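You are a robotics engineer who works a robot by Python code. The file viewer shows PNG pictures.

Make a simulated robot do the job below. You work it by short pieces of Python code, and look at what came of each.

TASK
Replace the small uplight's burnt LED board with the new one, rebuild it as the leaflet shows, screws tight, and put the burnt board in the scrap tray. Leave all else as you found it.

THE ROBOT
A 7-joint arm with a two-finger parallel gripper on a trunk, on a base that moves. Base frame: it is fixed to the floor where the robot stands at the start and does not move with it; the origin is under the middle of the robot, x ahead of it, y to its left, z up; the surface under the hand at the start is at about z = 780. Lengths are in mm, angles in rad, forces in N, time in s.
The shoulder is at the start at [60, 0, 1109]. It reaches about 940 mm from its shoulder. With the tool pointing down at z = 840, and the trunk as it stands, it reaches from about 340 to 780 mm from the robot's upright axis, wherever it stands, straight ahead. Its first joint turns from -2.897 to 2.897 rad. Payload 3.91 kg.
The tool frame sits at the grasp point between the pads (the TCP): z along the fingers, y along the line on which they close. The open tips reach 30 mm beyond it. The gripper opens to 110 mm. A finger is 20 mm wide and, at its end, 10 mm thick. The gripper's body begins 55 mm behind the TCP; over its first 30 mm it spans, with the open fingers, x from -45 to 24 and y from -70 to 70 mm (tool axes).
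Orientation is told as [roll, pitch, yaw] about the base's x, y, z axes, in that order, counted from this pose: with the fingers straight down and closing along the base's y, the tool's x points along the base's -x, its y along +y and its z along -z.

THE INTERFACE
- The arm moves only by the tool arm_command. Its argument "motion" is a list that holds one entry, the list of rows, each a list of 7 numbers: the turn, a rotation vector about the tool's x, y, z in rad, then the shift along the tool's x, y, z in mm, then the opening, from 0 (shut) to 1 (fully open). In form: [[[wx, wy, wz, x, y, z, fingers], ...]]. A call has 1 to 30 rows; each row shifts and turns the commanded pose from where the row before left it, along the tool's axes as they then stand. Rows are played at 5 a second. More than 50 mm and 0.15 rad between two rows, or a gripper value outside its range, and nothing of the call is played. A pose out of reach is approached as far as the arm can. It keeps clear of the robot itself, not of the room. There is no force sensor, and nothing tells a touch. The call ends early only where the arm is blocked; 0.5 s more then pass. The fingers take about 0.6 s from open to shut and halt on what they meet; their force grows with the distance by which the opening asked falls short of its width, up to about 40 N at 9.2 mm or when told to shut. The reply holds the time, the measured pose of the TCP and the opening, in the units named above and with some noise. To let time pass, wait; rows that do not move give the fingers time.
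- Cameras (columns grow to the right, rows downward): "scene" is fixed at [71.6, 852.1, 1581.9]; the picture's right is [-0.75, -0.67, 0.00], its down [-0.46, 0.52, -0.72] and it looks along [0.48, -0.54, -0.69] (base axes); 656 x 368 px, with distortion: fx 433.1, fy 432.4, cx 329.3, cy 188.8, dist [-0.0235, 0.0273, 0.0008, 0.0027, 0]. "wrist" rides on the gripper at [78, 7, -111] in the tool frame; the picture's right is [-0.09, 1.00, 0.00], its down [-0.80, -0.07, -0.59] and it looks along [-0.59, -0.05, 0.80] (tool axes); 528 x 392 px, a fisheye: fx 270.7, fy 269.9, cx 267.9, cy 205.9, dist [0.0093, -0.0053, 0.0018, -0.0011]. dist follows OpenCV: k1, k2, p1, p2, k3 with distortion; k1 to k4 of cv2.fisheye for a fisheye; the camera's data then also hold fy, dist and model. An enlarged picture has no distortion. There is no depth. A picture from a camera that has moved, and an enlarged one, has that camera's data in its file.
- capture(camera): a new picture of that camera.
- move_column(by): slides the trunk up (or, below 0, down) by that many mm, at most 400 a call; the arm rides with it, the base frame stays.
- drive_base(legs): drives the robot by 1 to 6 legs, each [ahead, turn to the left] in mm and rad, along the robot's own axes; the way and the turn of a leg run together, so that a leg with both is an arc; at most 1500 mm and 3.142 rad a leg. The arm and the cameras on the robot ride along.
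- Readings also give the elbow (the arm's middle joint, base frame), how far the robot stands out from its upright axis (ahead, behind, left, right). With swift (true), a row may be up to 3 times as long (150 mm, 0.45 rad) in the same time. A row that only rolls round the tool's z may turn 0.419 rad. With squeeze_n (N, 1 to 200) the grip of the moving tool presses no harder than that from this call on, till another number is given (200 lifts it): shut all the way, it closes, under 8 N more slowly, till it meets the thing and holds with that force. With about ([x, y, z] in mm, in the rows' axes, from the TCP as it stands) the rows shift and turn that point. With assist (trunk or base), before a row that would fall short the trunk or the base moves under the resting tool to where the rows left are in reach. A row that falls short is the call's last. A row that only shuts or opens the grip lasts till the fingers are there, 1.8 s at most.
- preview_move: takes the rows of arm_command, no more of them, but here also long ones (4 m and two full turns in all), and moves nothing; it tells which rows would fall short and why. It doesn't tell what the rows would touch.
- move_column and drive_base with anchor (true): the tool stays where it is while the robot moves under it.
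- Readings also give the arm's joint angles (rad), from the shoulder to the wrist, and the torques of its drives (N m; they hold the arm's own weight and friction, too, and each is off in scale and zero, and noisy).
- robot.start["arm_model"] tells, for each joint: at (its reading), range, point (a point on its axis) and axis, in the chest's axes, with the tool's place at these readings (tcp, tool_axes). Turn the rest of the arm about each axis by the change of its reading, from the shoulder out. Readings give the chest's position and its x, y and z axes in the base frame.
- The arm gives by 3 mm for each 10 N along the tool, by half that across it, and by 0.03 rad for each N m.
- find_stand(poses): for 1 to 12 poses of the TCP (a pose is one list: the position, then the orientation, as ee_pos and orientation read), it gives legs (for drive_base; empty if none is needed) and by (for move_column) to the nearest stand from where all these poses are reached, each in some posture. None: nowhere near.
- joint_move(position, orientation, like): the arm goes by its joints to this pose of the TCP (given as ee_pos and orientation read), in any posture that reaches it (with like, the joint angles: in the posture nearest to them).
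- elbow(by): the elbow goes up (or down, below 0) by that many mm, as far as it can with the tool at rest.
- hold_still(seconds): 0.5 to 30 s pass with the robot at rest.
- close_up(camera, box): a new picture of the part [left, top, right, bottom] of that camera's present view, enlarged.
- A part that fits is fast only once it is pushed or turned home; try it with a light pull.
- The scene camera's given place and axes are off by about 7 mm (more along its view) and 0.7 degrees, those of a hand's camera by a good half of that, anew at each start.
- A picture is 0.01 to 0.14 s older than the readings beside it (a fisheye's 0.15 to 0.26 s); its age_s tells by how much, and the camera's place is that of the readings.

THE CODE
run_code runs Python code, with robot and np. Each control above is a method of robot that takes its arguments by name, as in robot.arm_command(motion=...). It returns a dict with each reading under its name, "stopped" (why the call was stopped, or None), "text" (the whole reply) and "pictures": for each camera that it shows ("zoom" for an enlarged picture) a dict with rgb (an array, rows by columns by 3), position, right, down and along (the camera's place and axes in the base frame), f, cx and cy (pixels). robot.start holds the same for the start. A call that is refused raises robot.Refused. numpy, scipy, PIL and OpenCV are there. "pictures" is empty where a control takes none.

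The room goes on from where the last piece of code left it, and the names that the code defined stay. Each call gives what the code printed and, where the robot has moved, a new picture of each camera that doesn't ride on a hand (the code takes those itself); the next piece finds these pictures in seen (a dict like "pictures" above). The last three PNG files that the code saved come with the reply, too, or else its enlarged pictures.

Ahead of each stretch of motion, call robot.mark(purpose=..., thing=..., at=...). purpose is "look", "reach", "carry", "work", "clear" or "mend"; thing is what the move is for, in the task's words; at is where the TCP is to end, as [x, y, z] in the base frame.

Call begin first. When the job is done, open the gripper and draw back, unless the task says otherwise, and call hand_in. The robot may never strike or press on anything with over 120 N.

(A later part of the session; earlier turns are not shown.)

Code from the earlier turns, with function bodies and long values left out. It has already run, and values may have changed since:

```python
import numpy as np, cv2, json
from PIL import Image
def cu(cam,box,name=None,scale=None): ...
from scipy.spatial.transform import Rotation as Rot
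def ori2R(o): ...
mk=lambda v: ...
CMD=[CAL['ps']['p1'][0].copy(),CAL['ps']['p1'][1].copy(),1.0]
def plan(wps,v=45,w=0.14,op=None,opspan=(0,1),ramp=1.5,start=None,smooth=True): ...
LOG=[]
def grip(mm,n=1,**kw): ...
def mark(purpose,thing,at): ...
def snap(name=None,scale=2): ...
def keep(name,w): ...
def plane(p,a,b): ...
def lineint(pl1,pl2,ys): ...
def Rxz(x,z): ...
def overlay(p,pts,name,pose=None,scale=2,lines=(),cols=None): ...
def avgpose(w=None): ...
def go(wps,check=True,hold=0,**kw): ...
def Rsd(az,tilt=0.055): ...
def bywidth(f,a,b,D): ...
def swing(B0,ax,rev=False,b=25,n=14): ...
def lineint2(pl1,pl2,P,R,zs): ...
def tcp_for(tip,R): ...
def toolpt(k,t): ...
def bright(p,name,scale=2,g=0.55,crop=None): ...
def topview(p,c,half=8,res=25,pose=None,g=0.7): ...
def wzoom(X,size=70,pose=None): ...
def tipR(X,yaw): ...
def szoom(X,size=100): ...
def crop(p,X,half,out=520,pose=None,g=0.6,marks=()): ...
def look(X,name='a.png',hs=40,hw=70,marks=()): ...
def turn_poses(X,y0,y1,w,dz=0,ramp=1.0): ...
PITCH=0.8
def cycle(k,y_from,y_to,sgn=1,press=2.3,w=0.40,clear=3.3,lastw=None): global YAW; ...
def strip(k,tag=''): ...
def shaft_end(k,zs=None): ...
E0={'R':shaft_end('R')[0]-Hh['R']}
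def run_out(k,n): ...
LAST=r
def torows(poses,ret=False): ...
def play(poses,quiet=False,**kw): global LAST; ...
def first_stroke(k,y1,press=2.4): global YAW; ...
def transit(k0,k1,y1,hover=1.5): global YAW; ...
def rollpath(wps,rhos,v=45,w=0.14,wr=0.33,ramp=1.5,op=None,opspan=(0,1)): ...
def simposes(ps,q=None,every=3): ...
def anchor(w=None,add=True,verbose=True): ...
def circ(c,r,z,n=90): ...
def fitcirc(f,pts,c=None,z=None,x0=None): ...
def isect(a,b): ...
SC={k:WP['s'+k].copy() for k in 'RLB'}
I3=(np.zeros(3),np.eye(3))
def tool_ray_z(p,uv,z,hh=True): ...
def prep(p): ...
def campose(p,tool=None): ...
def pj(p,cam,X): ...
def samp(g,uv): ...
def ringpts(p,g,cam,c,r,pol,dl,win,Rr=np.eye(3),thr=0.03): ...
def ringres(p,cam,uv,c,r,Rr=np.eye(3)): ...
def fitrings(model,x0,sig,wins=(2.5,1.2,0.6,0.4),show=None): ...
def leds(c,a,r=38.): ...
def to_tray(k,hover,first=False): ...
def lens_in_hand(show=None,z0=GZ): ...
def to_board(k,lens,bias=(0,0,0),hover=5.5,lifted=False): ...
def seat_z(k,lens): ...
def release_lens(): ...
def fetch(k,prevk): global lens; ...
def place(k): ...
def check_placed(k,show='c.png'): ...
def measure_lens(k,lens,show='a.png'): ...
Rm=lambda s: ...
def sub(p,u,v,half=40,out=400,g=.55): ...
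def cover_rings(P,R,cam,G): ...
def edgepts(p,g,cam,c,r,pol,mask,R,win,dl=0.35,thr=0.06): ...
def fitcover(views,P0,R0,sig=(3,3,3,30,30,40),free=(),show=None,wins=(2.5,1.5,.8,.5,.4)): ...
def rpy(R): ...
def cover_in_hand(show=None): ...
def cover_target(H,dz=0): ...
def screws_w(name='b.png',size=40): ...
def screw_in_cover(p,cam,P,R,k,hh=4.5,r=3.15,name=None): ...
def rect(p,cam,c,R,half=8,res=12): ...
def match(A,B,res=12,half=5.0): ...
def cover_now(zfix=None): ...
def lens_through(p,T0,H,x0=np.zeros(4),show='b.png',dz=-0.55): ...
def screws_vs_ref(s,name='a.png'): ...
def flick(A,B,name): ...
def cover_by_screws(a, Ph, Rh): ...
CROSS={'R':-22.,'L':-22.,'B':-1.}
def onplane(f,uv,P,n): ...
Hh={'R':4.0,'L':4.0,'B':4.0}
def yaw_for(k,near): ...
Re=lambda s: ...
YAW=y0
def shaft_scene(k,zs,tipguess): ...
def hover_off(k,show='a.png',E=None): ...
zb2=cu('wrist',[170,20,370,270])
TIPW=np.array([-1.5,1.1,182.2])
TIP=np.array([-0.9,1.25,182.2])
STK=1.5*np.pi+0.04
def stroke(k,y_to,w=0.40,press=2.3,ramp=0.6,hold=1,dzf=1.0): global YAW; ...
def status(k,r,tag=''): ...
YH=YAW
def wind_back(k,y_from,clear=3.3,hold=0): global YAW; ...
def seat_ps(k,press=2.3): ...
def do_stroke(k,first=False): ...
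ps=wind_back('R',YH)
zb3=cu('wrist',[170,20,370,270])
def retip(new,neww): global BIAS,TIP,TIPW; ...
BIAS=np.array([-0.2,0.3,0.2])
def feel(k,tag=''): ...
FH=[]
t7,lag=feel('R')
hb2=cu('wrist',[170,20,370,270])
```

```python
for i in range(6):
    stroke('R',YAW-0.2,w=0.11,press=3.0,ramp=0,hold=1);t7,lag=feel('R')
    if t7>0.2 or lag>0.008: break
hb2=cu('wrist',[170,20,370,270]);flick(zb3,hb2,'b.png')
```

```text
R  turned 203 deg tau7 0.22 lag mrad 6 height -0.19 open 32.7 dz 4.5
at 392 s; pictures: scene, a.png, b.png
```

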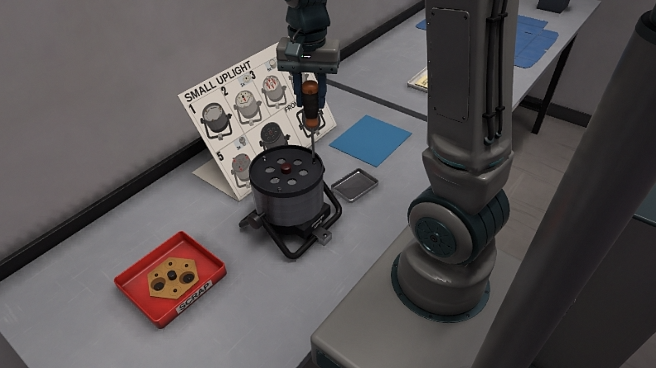

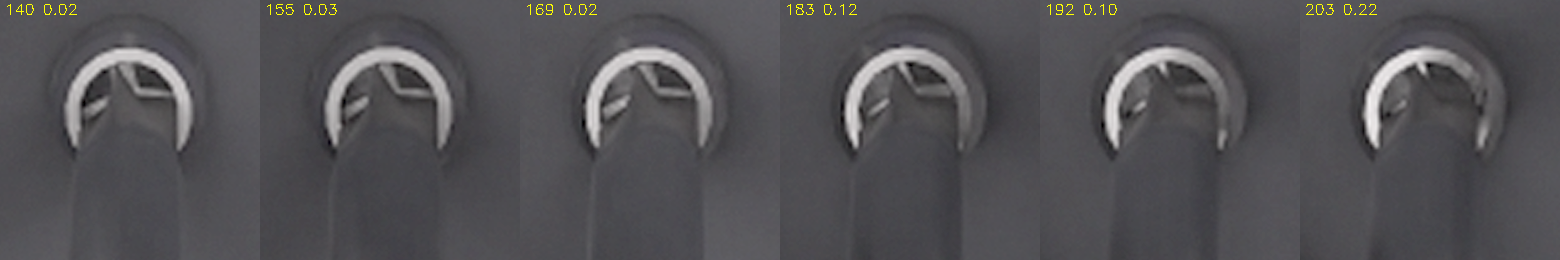

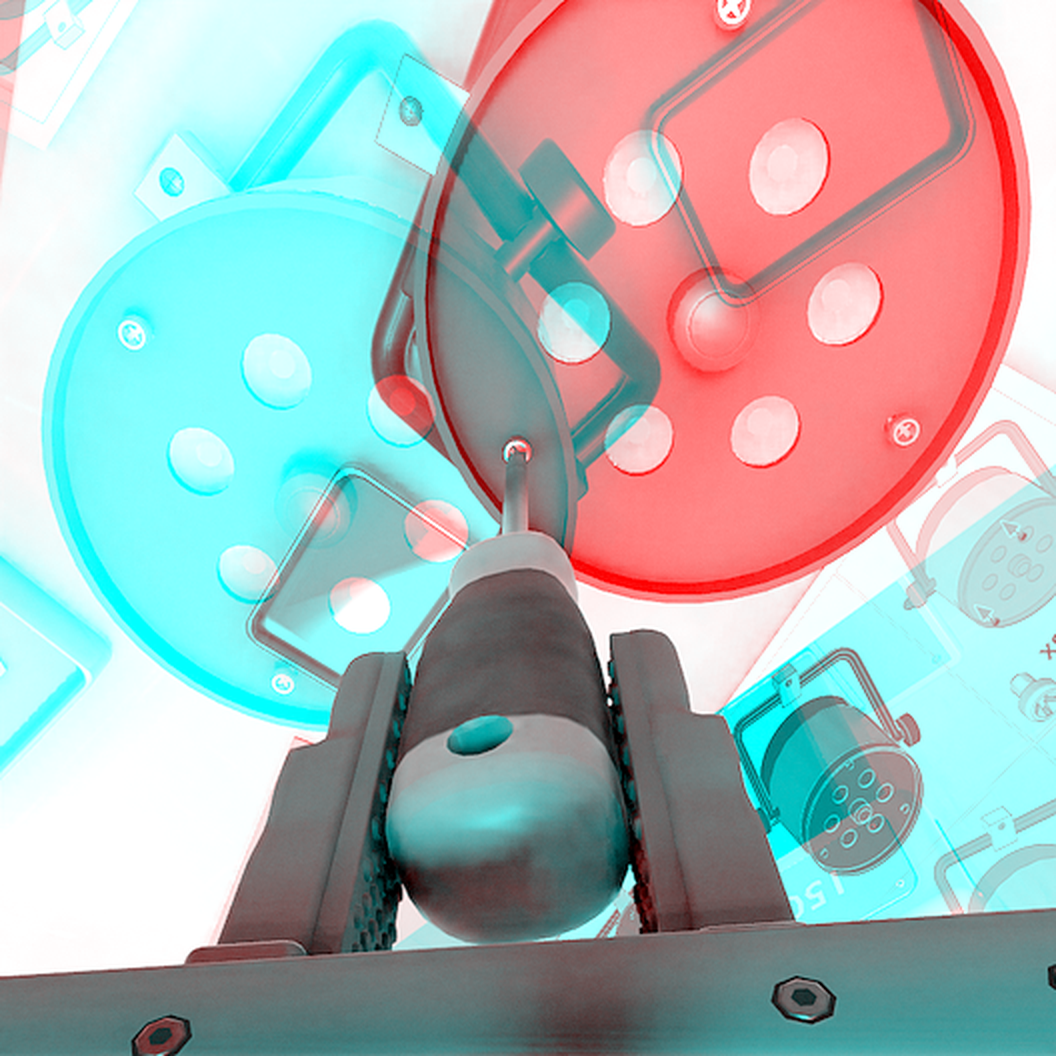

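```python
def handle_rot(ref=None):
    p=cu('wrist',[235,150,300,215]);return p
hr0=cu('wrist',[232,165,292,225])
stroke('R',YAW-0.12,w=0.07,press=3.4,ramp=0,hold=1,dzf=0);t7,lag=feel('R')
hb2=cu('wrist',[170,20,370,270]);flick(zb3,hb2,'b.png')
```

```text
R  turned 210 deg tau7 0.29 lag mrad 5 height -0.19 open 32.7 dz 4.4
at 393 s; pictures: scene, a.png, b.png
```

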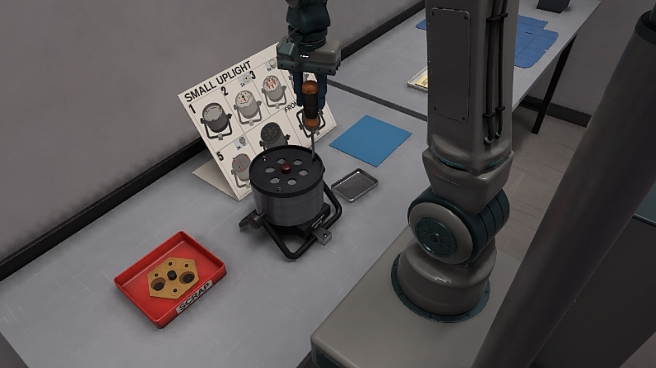

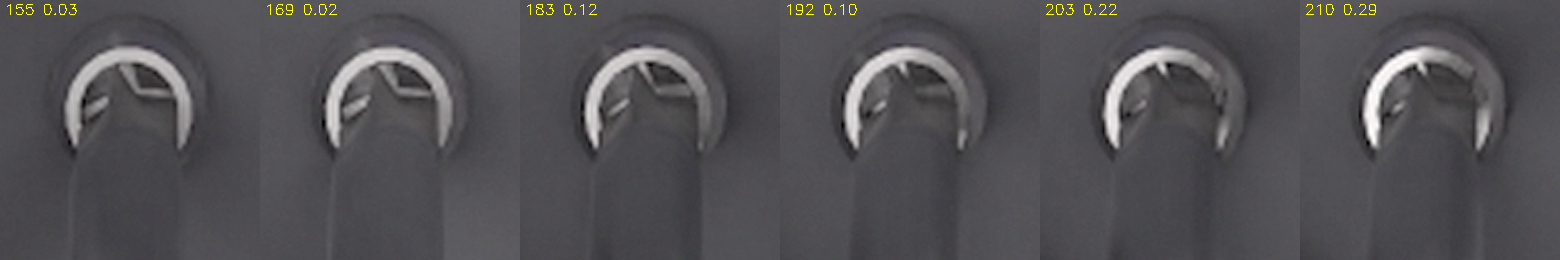

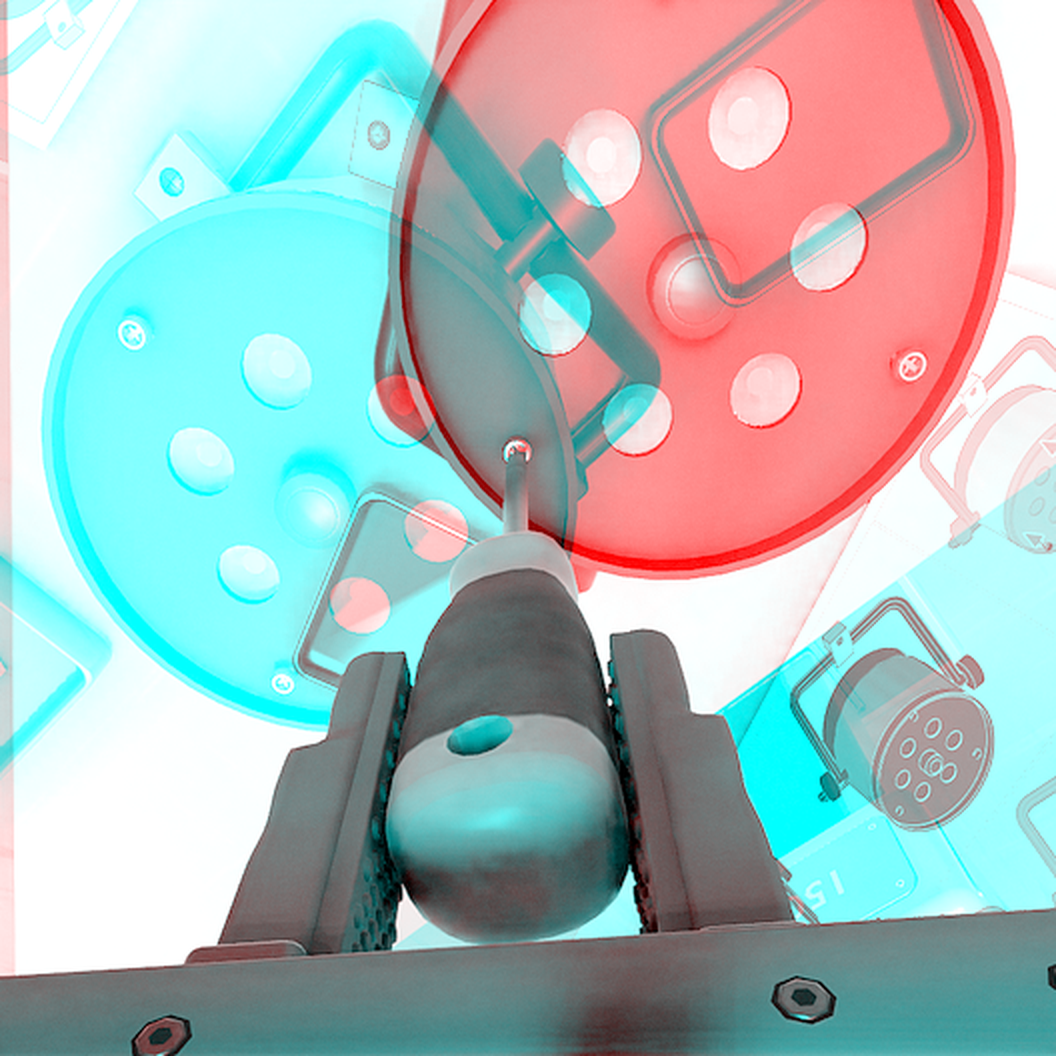

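```python
def hole_px(p):
    # centre of the handle's hang hole in the wrist picture: tells twist of the handle in the grip
    g=p['rgb'].astype(float);box=g[352:386,216:262];m=box[...,0]<np.percentile(box[...,0],24)
    v,u=np.nonzero(m);return u.mean()+216,v.mean()+352
for i in range(3):
    stroke('R',YAW-0.12,w=0.07,press=3.6,ramp=0,hold=1,dzf=0);t7,lag=feel('R')
    hb2=cu('wrist',[170,20,370,270]);print('   hole',np.round(hole_px(hb2),1),np.round(hole_px(zb3),1))
    if t7>0.55 or lag>0.02: break
flick(zb3,hb2,'b.png')
```

```text
R  turned 217 deg tau7 0.32 lag mrad 10 height -0.19 open 32.7 dz 4.8
   hole [233.1 356.5] [238.5 367.2]
R  turned 224 deg tau7 0.36 lag mrad 13 height -0.24 open 32.7 dz 4.7
   hole [233.  356.9] [238.5 367.2]
R  turned 231 deg tau7 0.45 lag mrad 12 height -0.24 open 32.7 dz 4.0
   hole [232.9 357.2] [238.5 367.2]
at 395 s; pictures: scene, a.png, b.png
```

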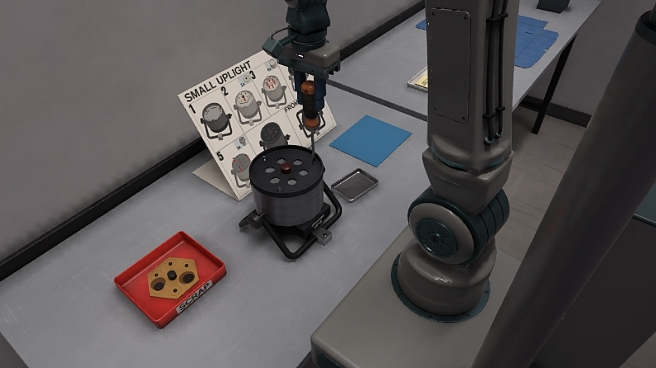

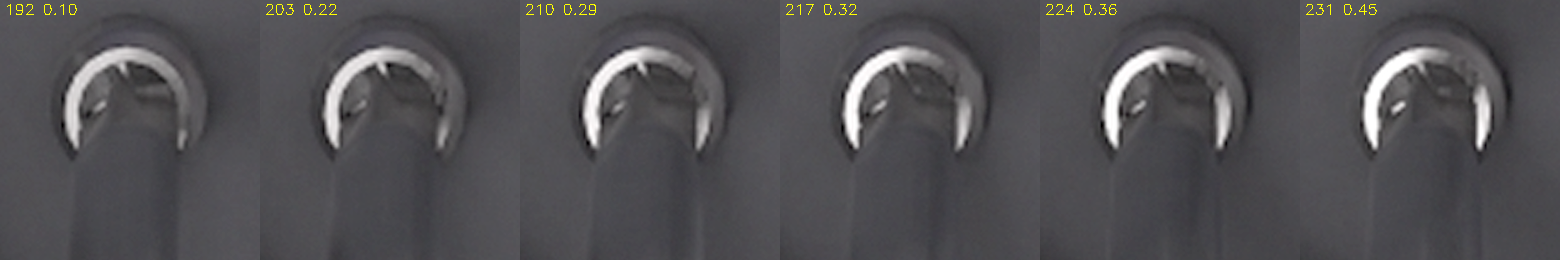

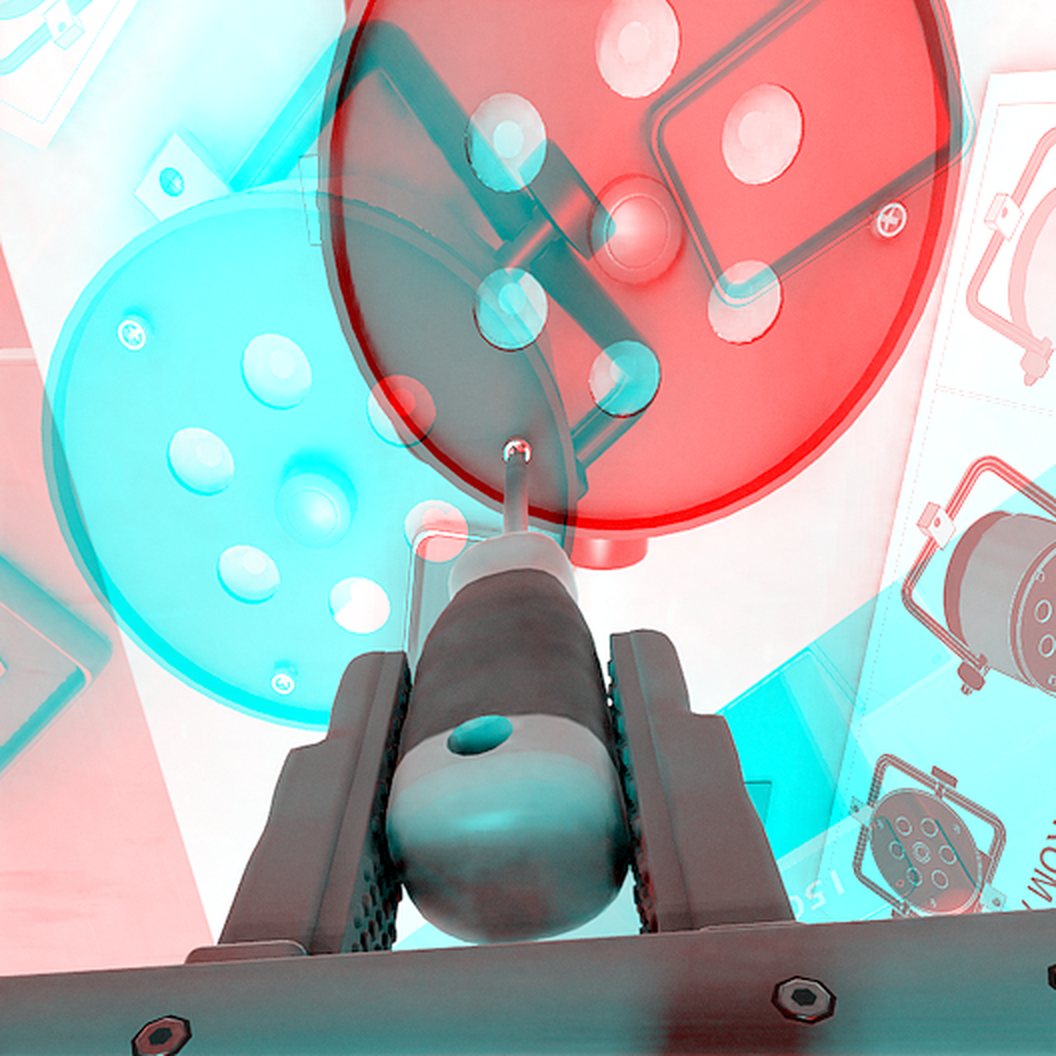

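```python
for i in range(3):
    tp=t7
    stroke('R',YAW-0.11,w=0.06,press=3.8,ramp=0,hold=1,dzf=0);t7,lag=feel('R')
    if t7>0.68 or lag>0.024 or t7<tp-0.15: break
hb2=cu('wrist',[170,20,370,270]);flick(zb3,hb2,'b.png')
```

```text
R  turned 237 deg tau7 0.49 lag mrad 13 height -0.24 open 32.7 dz 3.9
R  turned 244 deg tau7 0.53 lag mrad 14 height -0.09 open 32.7 dz 4.9
R  turned 250 deg tau7 0.51 lag mrad 15 height -0.19 open 32.7 dz 5.1
at 397 s; pictures: scene, a.png, b.png
```

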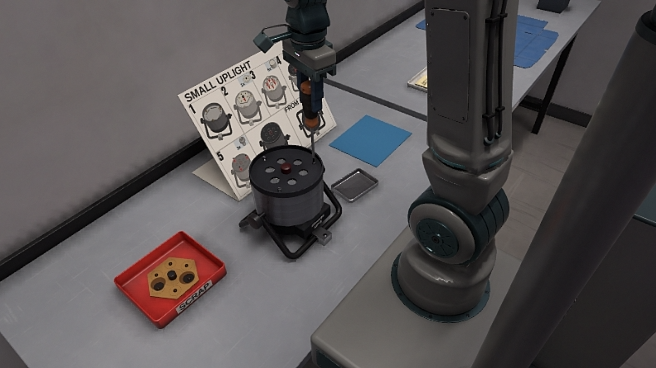

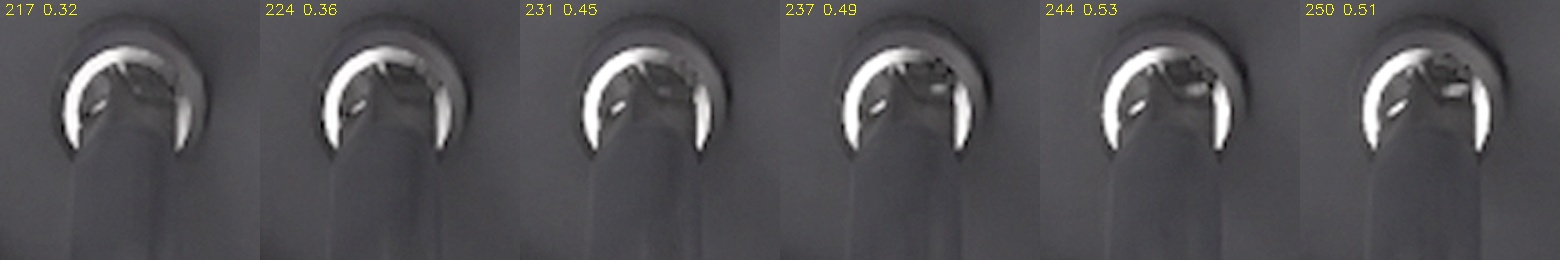

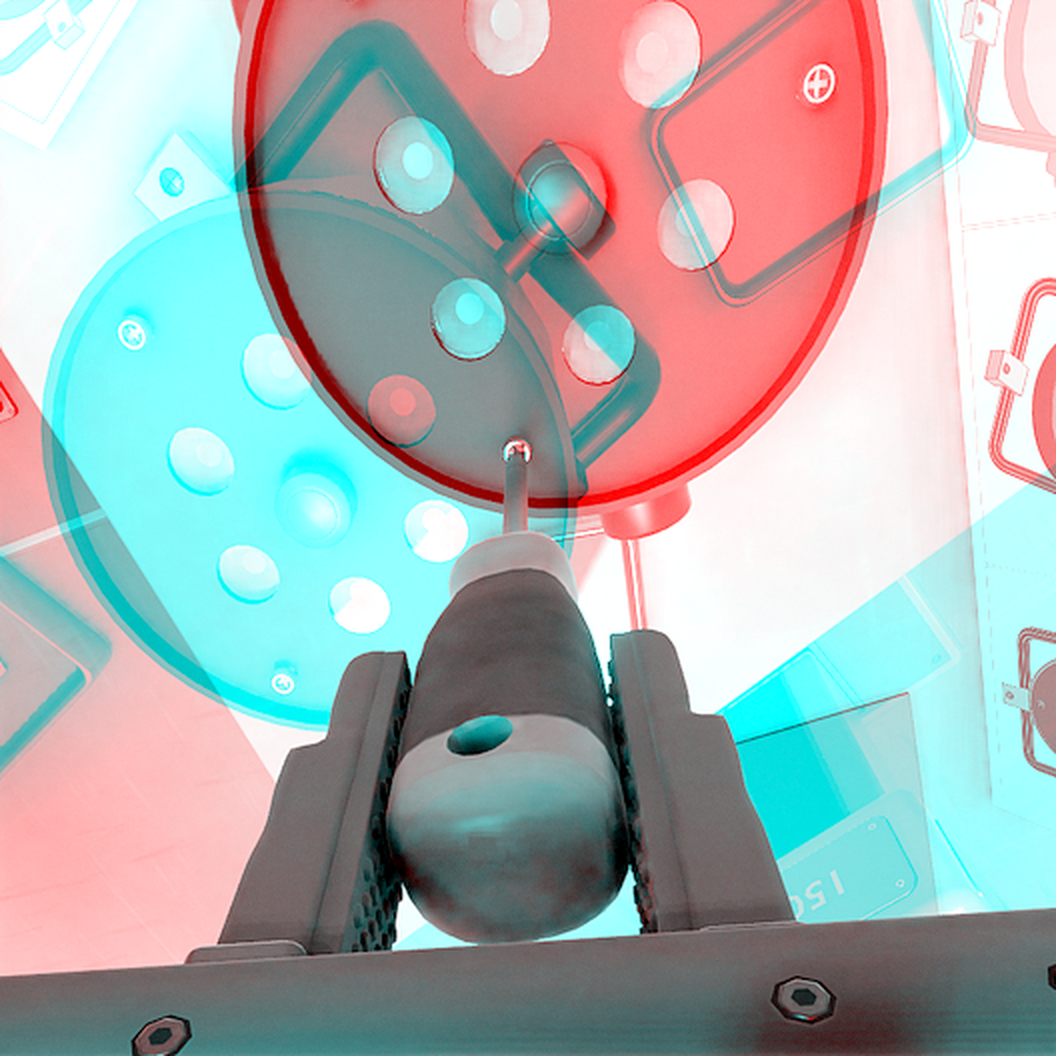

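```python
for i,(r,c) in enumerate(LOG[:56]):
    R=ori2R(r['orientation']);ye=Rot.from_matrix(R@c[1].T).as_rotvec()
    if c[0][2]>1100: print(i,round(r['clock'],1),np.round(c[0],1),'yaw %.2f'%np.arctan2(-c[1][1,0],-c[1][0,0]),'tau7',r['joint torques'][6],'lag %.0f'%(ye[2]*1000),r['opening'])
```

```text
8 30.9 [ 610.5  330.  1145.2] yaw -2.95 tau7 0.03 lag -2 32.9
9 32.8 [ 608.9  331.  1133.9] yaw 3.02 tau7 0.02 lag 2 32.9
10 33.7 [ 608.9  331.  1126.4] yaw 3.02 tau7 0.12 lag 2 32.9
11 36.7 [ 611.1  329.8 1124.9] yaw -1.69 tau7 0.07 lag 1 32.9
12 39.6 [ 608.8  331.7 1125.6] yaw 2.60 tau7 0.01 lag -2 32.9
13 43.4 [ 610.3  329.8 1125.8] yaw -2.15 tau7 0.1 lag -2 32.9
14 46.4 [ 608.8  331.7 1126.4] yaw 2.60 tau7 0.05 lag -3 32.9
15 50.3 [ 610.3  329.8 1126.4] yaw -2.15 tau7 0.0 lag -1 32.9
16 53.2 [ 608.8  331.7 1127. ] yaw 2.60 tau7 0.02 lag -7 32.9
17 57.1 [ 610.3  329.8 1127. ] yaw -2.15 tau7 -0.01 lag -6 32.9
18 60.0 [ 608.8  331.7 1127.6] yaw 2.60 tau7 0.02 lag -6 32.9
19 63.8 [ 610.3  329.8 1127.6] yaw -2.15 tau7 -0.01 lag 0 32.9
20 67.1 [ 608.8  331.7 1128.2] yaw 2.60 tau7 0.05 lag 2 32.9
21 70.8 [ 610.3  329.8 1128.2] yaw -2.15 tau7 0.05 lag -4 32.9
22 73.7 [ 608.8  331.7 1128.8] yaw 2.60 tau7 0.03 lag -5 32.9
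23 77.5 [ 610.3  329.8 1128.8] yaw -2.15 tau7 0.11 lag -1 32.9
24 80.6 [ 608.8  331.7 1129.4] yaw 2.60 tau7 0.04 lag -4 32.9
25 82.1 [ 608.8  331.7 1156.4] yaw 2.60 tau7 0.08 lag -2 32.9
26 85.8 [ 601.   442.8 1144.3] yaw -1.69 tau7 0.05 lag 2 32.9
27 86.8 [ 601.   442.8 1133.8] yaw -1.69 tau7 0.02 lag 2 32.9
28 88.1 [ 600.7  444.2 1125. ] yaw -1.69 tau7 0.1 lag 4 32.9
29 91.5 [ 598.5  444.8 1125.2] yaw 2.90 tau7 0.0 lag -6 32.9
30 95.3 [ 600.5  443.4 1125.3] yaw -1.85 tau7 0.12 lag 1 32.9
31 98.5 [ 598.5  444.8 1125.9] yaw 2.90 tau7 0.06 lag -3 32.9
32 102.2 [ 600.5  443.4 1125.9] yaw -1.85 tau7 0.09 lag 1 32.9
33 105.4 [ 598.5  444.8 1126.5] yaw 2.90 tau7 0.01 lag -3 32.9
34 109.3 [ 600.5  443.4 1126.5] yaw -1.85 tau7 0.08 lag 5 32.9
35 112.3 [ 598.5  444.8 1127.1] yaw 2.90 tau7 0.06 lag 0 32.9
36 116.5 [ 600.5  443.4 1127.1] yaw -1.85 tau7 0.05 lag 2 32.9
37 119.6 [ 598.5  444.8 1127.7] yaw 2.90 tau7 0.03 lag -3 32.9
38 123.5 [ 600.5  443.4 1127.7] yaw -1.85 tau7 0.04 lag 3 32.9
39 126.8 [ 598.5  444.8 1128.3] yaw 2.90 tau7 0.03 lag -2 32.9
40 130.5 [ 600.5  443.4 1128.3] yaw -1.85 tau7 0.02 lag 5 32.9
41 133.8 [ 598.5  444.8 1128.9] yaw 2.90 tau7 0.04 lag -1 32.9
42 134.6 [ 599.   444.  1139.9] yaw 2.90 tau7 0.08 lag 2 32.9
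43 137.7 [ 704.8  394.6 1143.9] yaw -1.69 tau7 0.03 lag 0 32.9
44 138.8 [ 704.8  394.6 1133.4] yaw -1.69 tau7 0.06 lag 2 32.9
45 140.1 [ 703.2  395.  1124.9] yaw -1.69 tau7 0.09 lag 2 32.9
46 143.6 [ 700.9  396.6 1125.1] yaw 2.80 tau7 0.04 lag 5 32.9
47 147.5 [ 702.7  395.  1125.2] yaw -1.95 tau7 0.09 lag 0 32.9
48 150.5 [ 700.9  396.6 1125.8] yaw 2.80 tau7 0.03 lag 2 32.9
49 154.6 [ 702.7  395.  1125.8] yaw -1.95 tau7 0.11 lag 2 32.9
50 157.7 [ 700.9  396.6 1126.4] yaw 2.80 tau7 0.07 lag 5 32.9
51 161.6 [ 702.7  395.  1126.4] yaw -1.95 tau7 0.04 lag 5 32.9
52 164.6 [ 700.9  396.6 1127. ] yaw 2.80 tau7 0.04 lag 0 32.9
53 168.5 [ 702.7  395.  1127. ] yaw -1.95 tau7 0.11 lag -2 32.9
54 171.5 [ 700.9  396.6 1127.6] yaw 2.80 tau7 0.02 lag 2 32.9
55 175.3 [ 702.7  395.  1127.6] yaw -1.95 tau7 0.03 lag 3 32.9
at 397 s; pictures: none, as the robot has not moved
```

```python
for i in range(4):
    tp=t7
    stroke('R',YAW-0.13,w=0.07,press=4.0,ramp=0,hold=1,dzf=0);t7,lag=feel('R')
    if t7>0.82 or lag>0.027 or t7<tp-0.15: break
hb2=cu('wrist',[170,20,370,270]);flick(zb3,hb2,'b.png')
```

```text
R  turned 257 deg tau7 0.57 lag mrad 16 height -0.19 open 32.7 dz 4.9
R  turned 265 deg tau7 0.70 lag mrad 21 height -0.24 open 32.7 dz 4.6
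R  turned 272 deg tau7 0.76 lag mrad 28 height -0.14 open 32.8 dz 5.4
at 399 s; pictures: scene, a.png, b.png
```

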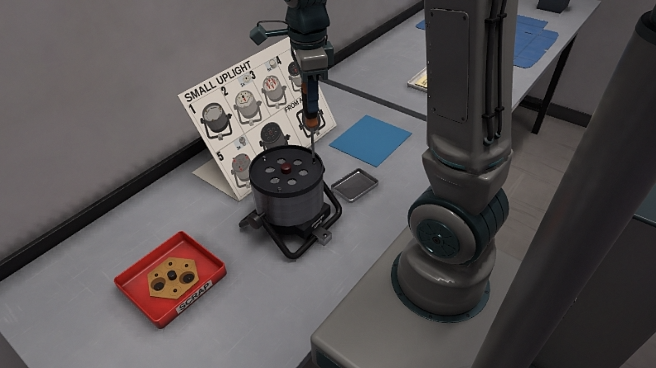

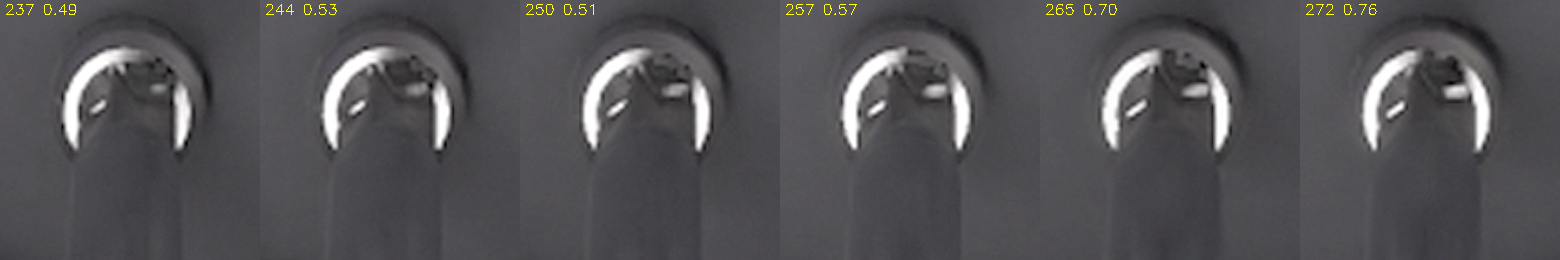

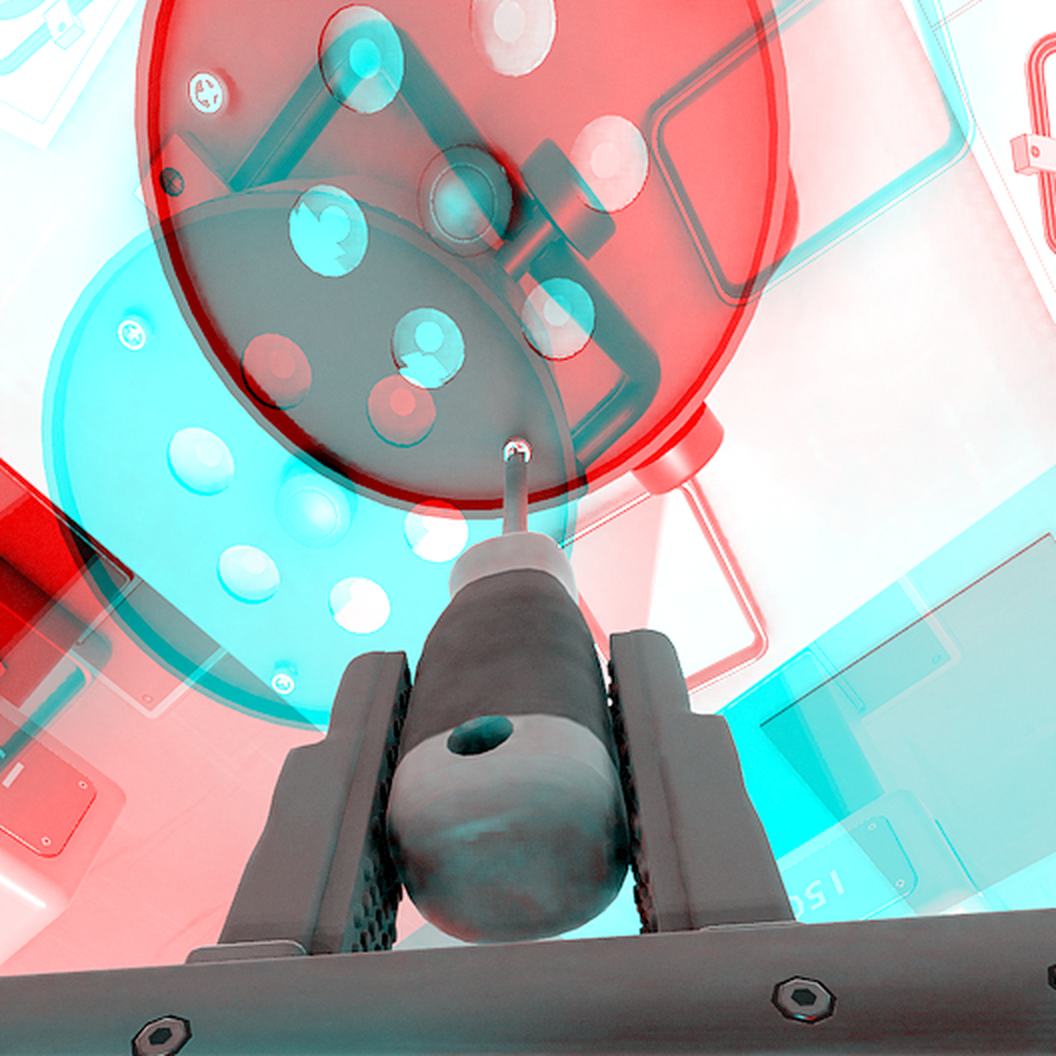

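```python
stroke('R',YAW-0.12,w=0.06,press=4.0,ramp=0,hold=1,dzf=0);t7,lag=feel('R')
hb2=cu('wrist',[170,20,370,270]);flick(zb3,hb2,'b.png');print(YAW,LAST['joint angles'])
```

```text
R  turned 279 deg tau7 0.81 lag mrad 26 height -0.14 open 32.8 dz 5.6
-2.2956393533083648 [0.017, 0.089, -0.278, 2.044, 0.023, 1.011, 2.037]
at 400 s; pictures: scene, a.png, b.png
```

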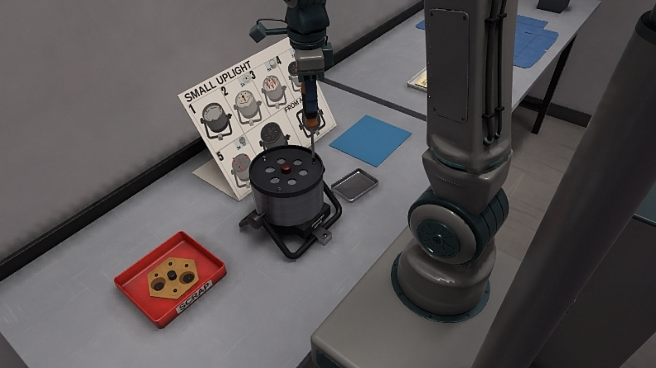

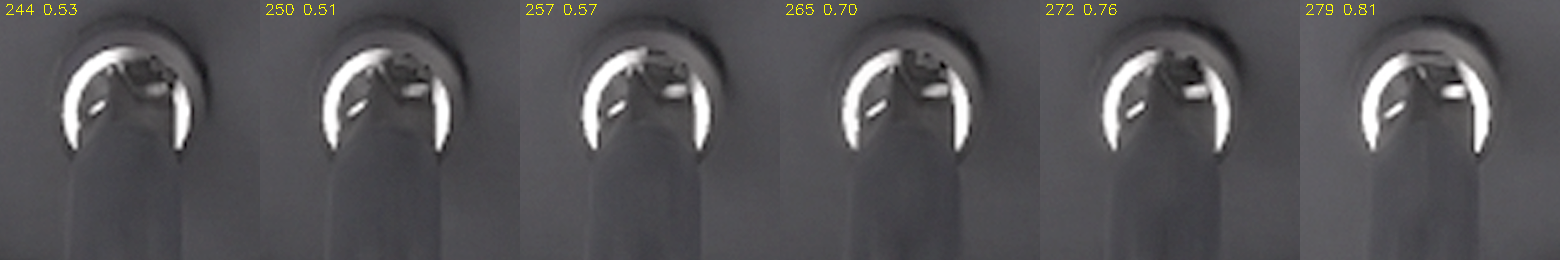

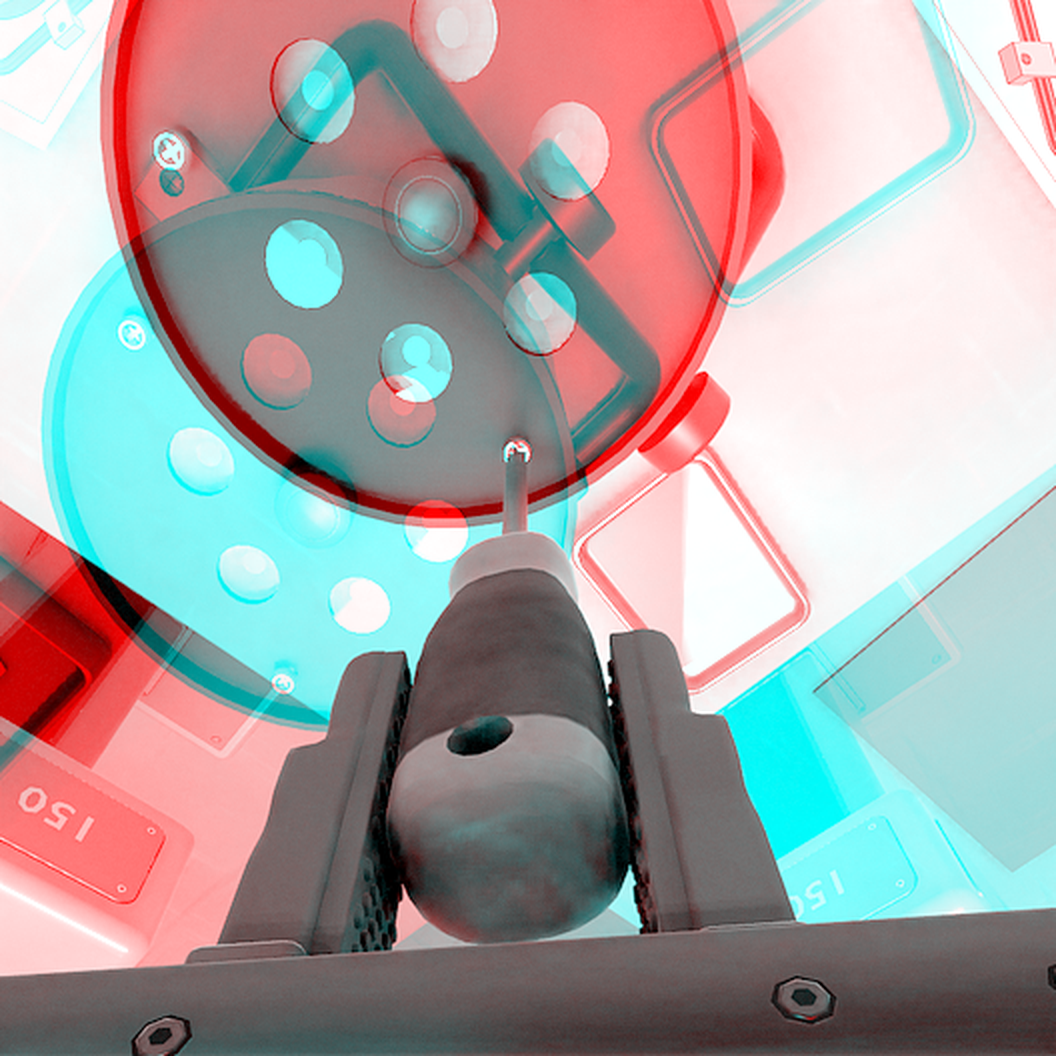

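```python
Hh['R']=0.0
def transit2(k0,k1,y1,bias1,hover=2.5):
    global YAW,BIAS
    A=SC[k0];B=SC[k1];y0=YAW
    mark('carry','screwdriver',tipR(B+[0,0,Hh[k1]+hover],y1)[0])
    ps=[(*tipR(A+[0,0,z_],y0+d_),0) for z_,d_ in ((-7,0.04),(-3,0.05),(3,0.05))]
    y0+=0.05;BIAS=np.array(bias1,float)
    mid=[tipR(A*0.93+B*0.07+[0,0,17],y0+(y1-y0)*0.1),tipR((A*2+B)/3+[0,0,22],y0+(y1-y0)*0.37),tipR((A+B*4)/5+[0,0,22],y0+(y1-y0)*0.77),tipR(B+[0,0,12+Hh[k1]],y1)]
    play(ps,quiet=True);play(plan(mid,v=20,w=0.40),swift=True,quiet=True);YAW=y1
    go([tipR(B+[0,0,Hh[k1]+hover],y1)],v=7,ramp=0.5,hold=2)
    return hover_off(k1)
YH=yaw_for('L',2.5);print(YH)
o,b=transit2('R','L',YH,[-0.2,0.4,0.2])
P,R=avgpose();zz=wzoom(SC['R'],36,(P,R));zl=wzoom(SC['B'],36,(P,R))
Image.fromarray(np.hstack([topview(zz,SC['R'],8,25,(P,R)),topview(zl,SC['B']+[0,0,4],8,25,(P,R))])).save('b.png')
```

```text
2.574360646691636
t 405.6 ee [ 601.1  444.9 1137.8] dP [-1.41  0.87  0.35] dR(mrad) [-0.84  0.54 -3.36] open 32.8 q [-0.04  0.03 -0.03  2.07 -0.    1.04 -2.49] tau [ -0.24 -11.11  -0.02  -6.8   -0.03  -0.03   0.07] elbow [ 281.5  416.7 1487.2] trunk [-554.0, 56.0] 
L ring [-0.37  0.77] [39] shaft end 21.90 | by z reading [-0.32 -0.78  2.51] | TIP-HEAD [-0.29 -0.81  2.66] | true-cmd [-0.49 -0.41  0.36]
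at 406 s; pictures: scene, a.png, b.png
```

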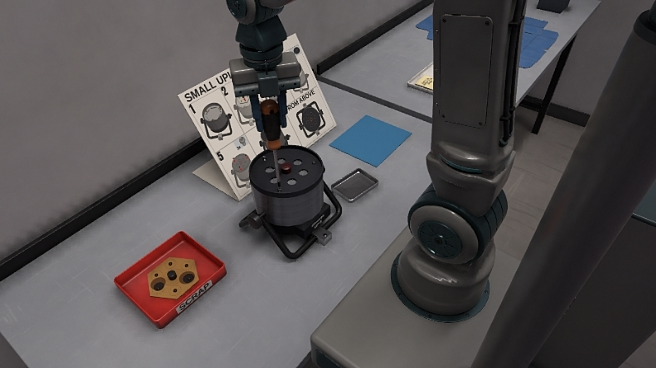

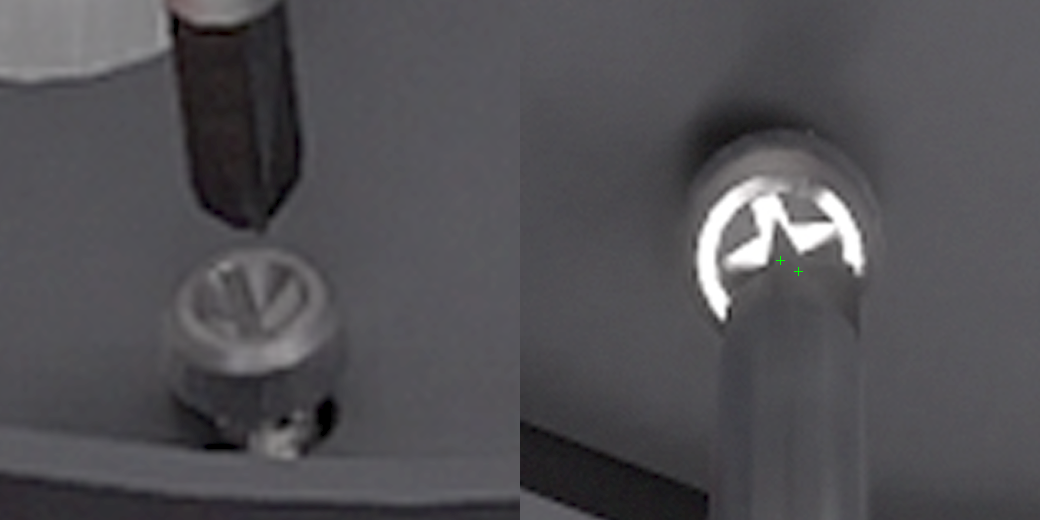

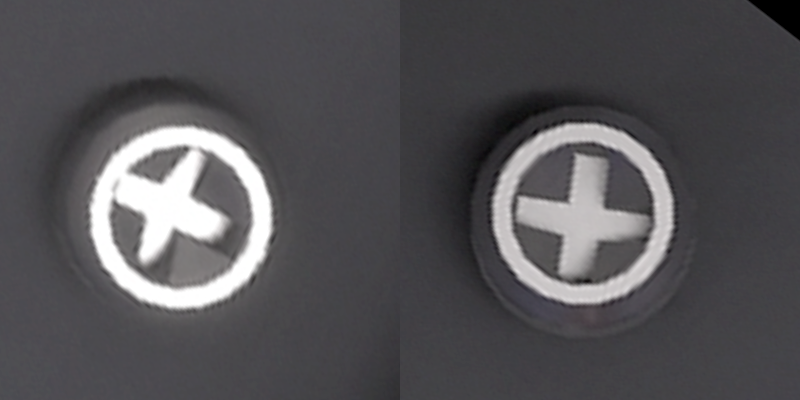

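```python
CROSS['B']=-7.
BIAS=np.array([-0.4,-0.15,0.3]);X=SC['L']+[0,0,4]
mark('work','left screw',tipR(SC['L']+[0,0,-5],YAW)[0])
ps=[(*tipR(X+[0,0,z_],YAW),0) for z_ in (0.8,-1.2,-3.2,-5,-6.2,-7.0)]
r=play(ps+[ps[-1]],quiet=True);SH=[];m=status('L',r)
if m<4.6:
    r=stroke('L',YH-STK,w=0.36,ramp=1.2);m=status('L',r)
```

```text
L  expected 4.00 measured 4.00 (edge 45) dz 3.7 rot err [ 2.  3. -3.] tau [-0.53 -7.92 -0.05 -4.07 -0.24 -0.31  0.07] open 32.8 t 407.3
L  expected 3.39 measured 3.05 (edge 40) dz 4.2 rot err [-3. -4.  2.] tau [-0.16 -7.28 -0.03 -4.76  0.19 -0.01  0.07] open 32.8 t 410.7
at 411 s; pictures: scene, a.png
```

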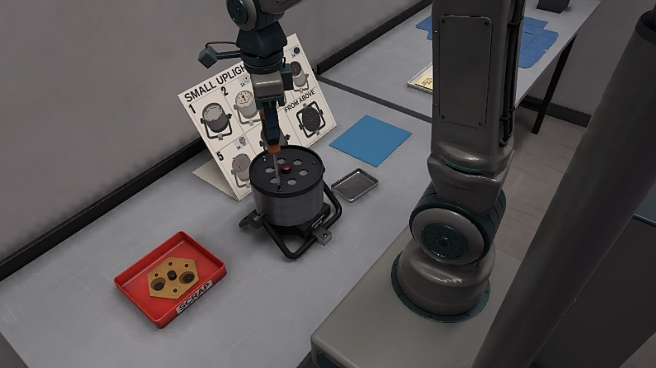

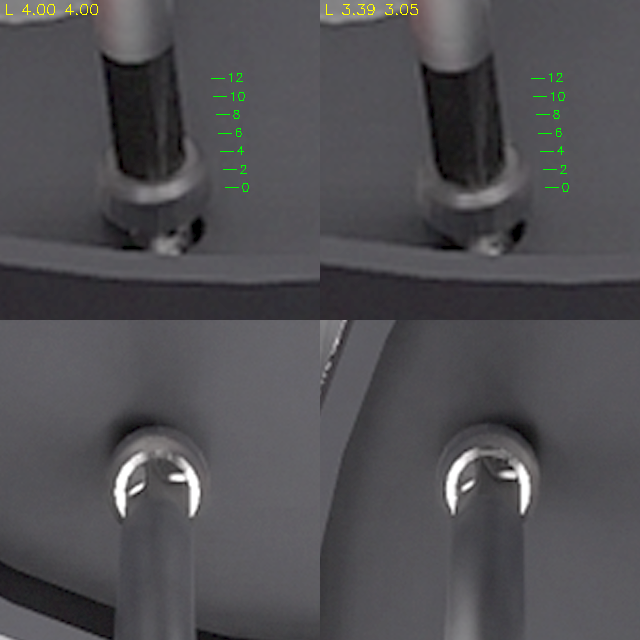

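```python
Hh['L']=3.4;m0=m
for i in range(5):
    m=do_stroke('L')
    if abs((m0-m)-0.6*(i+1))>0.3: print('off');break
```

```text
L  expected 2.80 measured 2.35 (edge 38) dz 2.4 rot err [-3. -2. -1.] tau [-0.65 -7.4   0.34 -4.51  0.11 -0.05  0.08] open 32.8 t 417.5
L  expected 2.20 measured 1.75 (edge 36) dz 3.2 rot err [-4. -2. -1.] tau [-0.74 -7.68  0.28 -3.9  -0.02 -0.14  0.05] open 32.8 t 424.4
L  expected 1.60 measured 1.25 (edge 34) dz 3.3 rot err [ 0. -1.  2.] tau [ 0.11 -8.02 -0.19 -4.34 -0.03 -0.28  0.1 ] open 32.8 t 431.2
L  expected 1.00 measured 0.70 (edge 30) dz 3.2 rot err [-1. -4. -3.] tau [-0.05 -7.3  -0.17 -4.45  0.08  0.03  0.1 ] open 32.8 t 438.0
L  expected 0.40 measured 0.10 (edge 28) dz 4.3 rot err [-4.  0. -4.] tau [-0.56 -7.07  0.17 -4.33  0.31  0.09  0.11] open 32.8 t 445.2
at 445 s; pictures: scene, a.png
```

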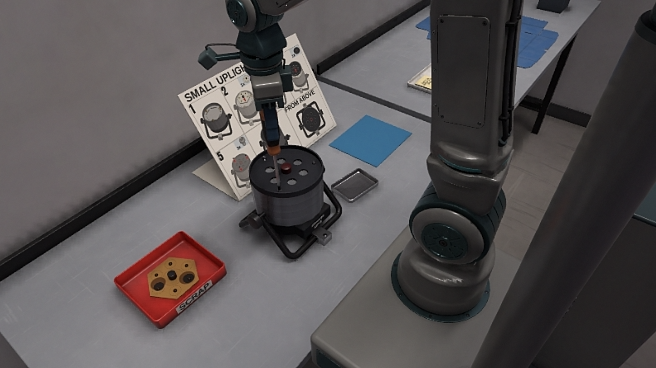

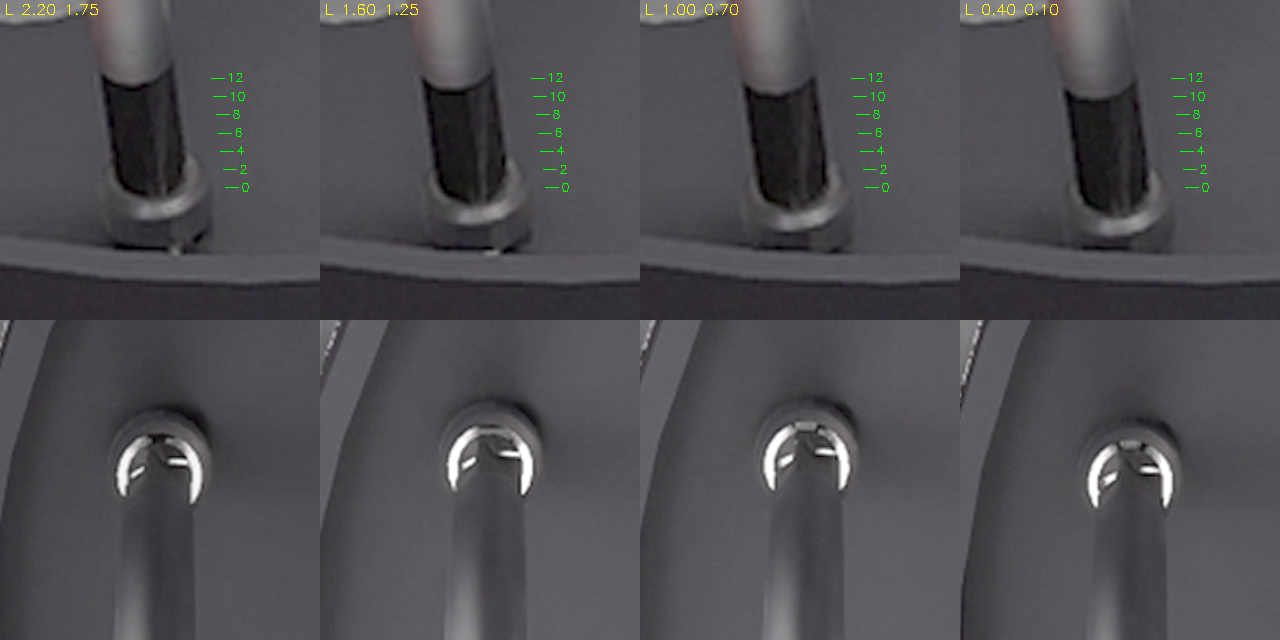

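```python
def home_stroke(k,deg=240):
    global YAW
    play(wind_back(k,YH)+seat_ps(k,2.5),quiet=True)
    angs=[];a=0.;v=0.2
    while a<np.radians(deg)-1e-6:
        rem=np.radians(deg)-a;v=min(0.38,v+0.12,max(0.09,0.30*rem**0.8));a=min(a+v,np.radians(deg));angs.append(a)
    h0=Hh[k];ps=[]
    for a in angs:
        hz=max(h0-a/2/np.pi*PITCH,0);pr=2.5+1.0*np.clip((a-2.6)/1.5,0,1);ps.append((*tipR(SC[k]+[0,0,hz-5-pr],YH-a),0))
    play(ps+[ps[-1]],quiet=True);YAW=YH-angs[-1];Hh[k]=0.;print(len(ps),'rows');return feel(k)
FH=[];t7,lag=home_stroke('L')
```

```text
15 rows
L  turned 240 deg tau7 0.54 lag mrad 10 height -0.40 open 32.9 dz 5.0
at 452 s; pictures: scene, a.png
```

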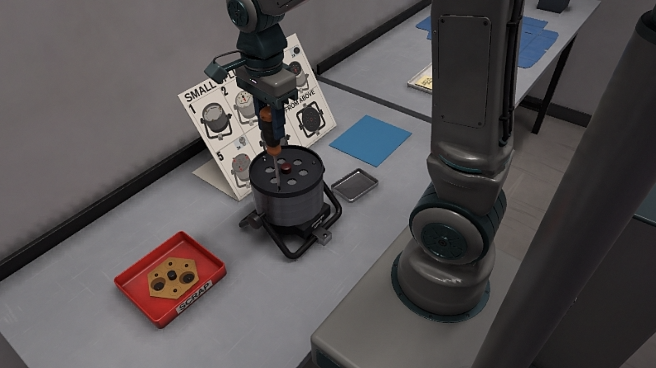

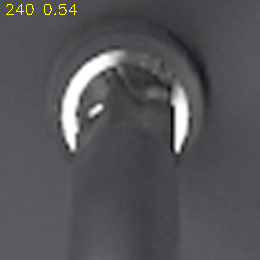

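```python
stroke('L',YH-np.radians(279),w=0.12,press=4.0,ramp=0.5,hold=1,dzf=0);t7,lag=feel('L')
hb2=cu('wrist',[170,20,370,270]);flick(zb3,hb2,'b.png')
```

```text
L  turned 279 deg tau7 0.82 lag mrad 26 height -0.25 open 32.9 dz 5.0
at 454 s; pictures: scene, a.png, b.png
```

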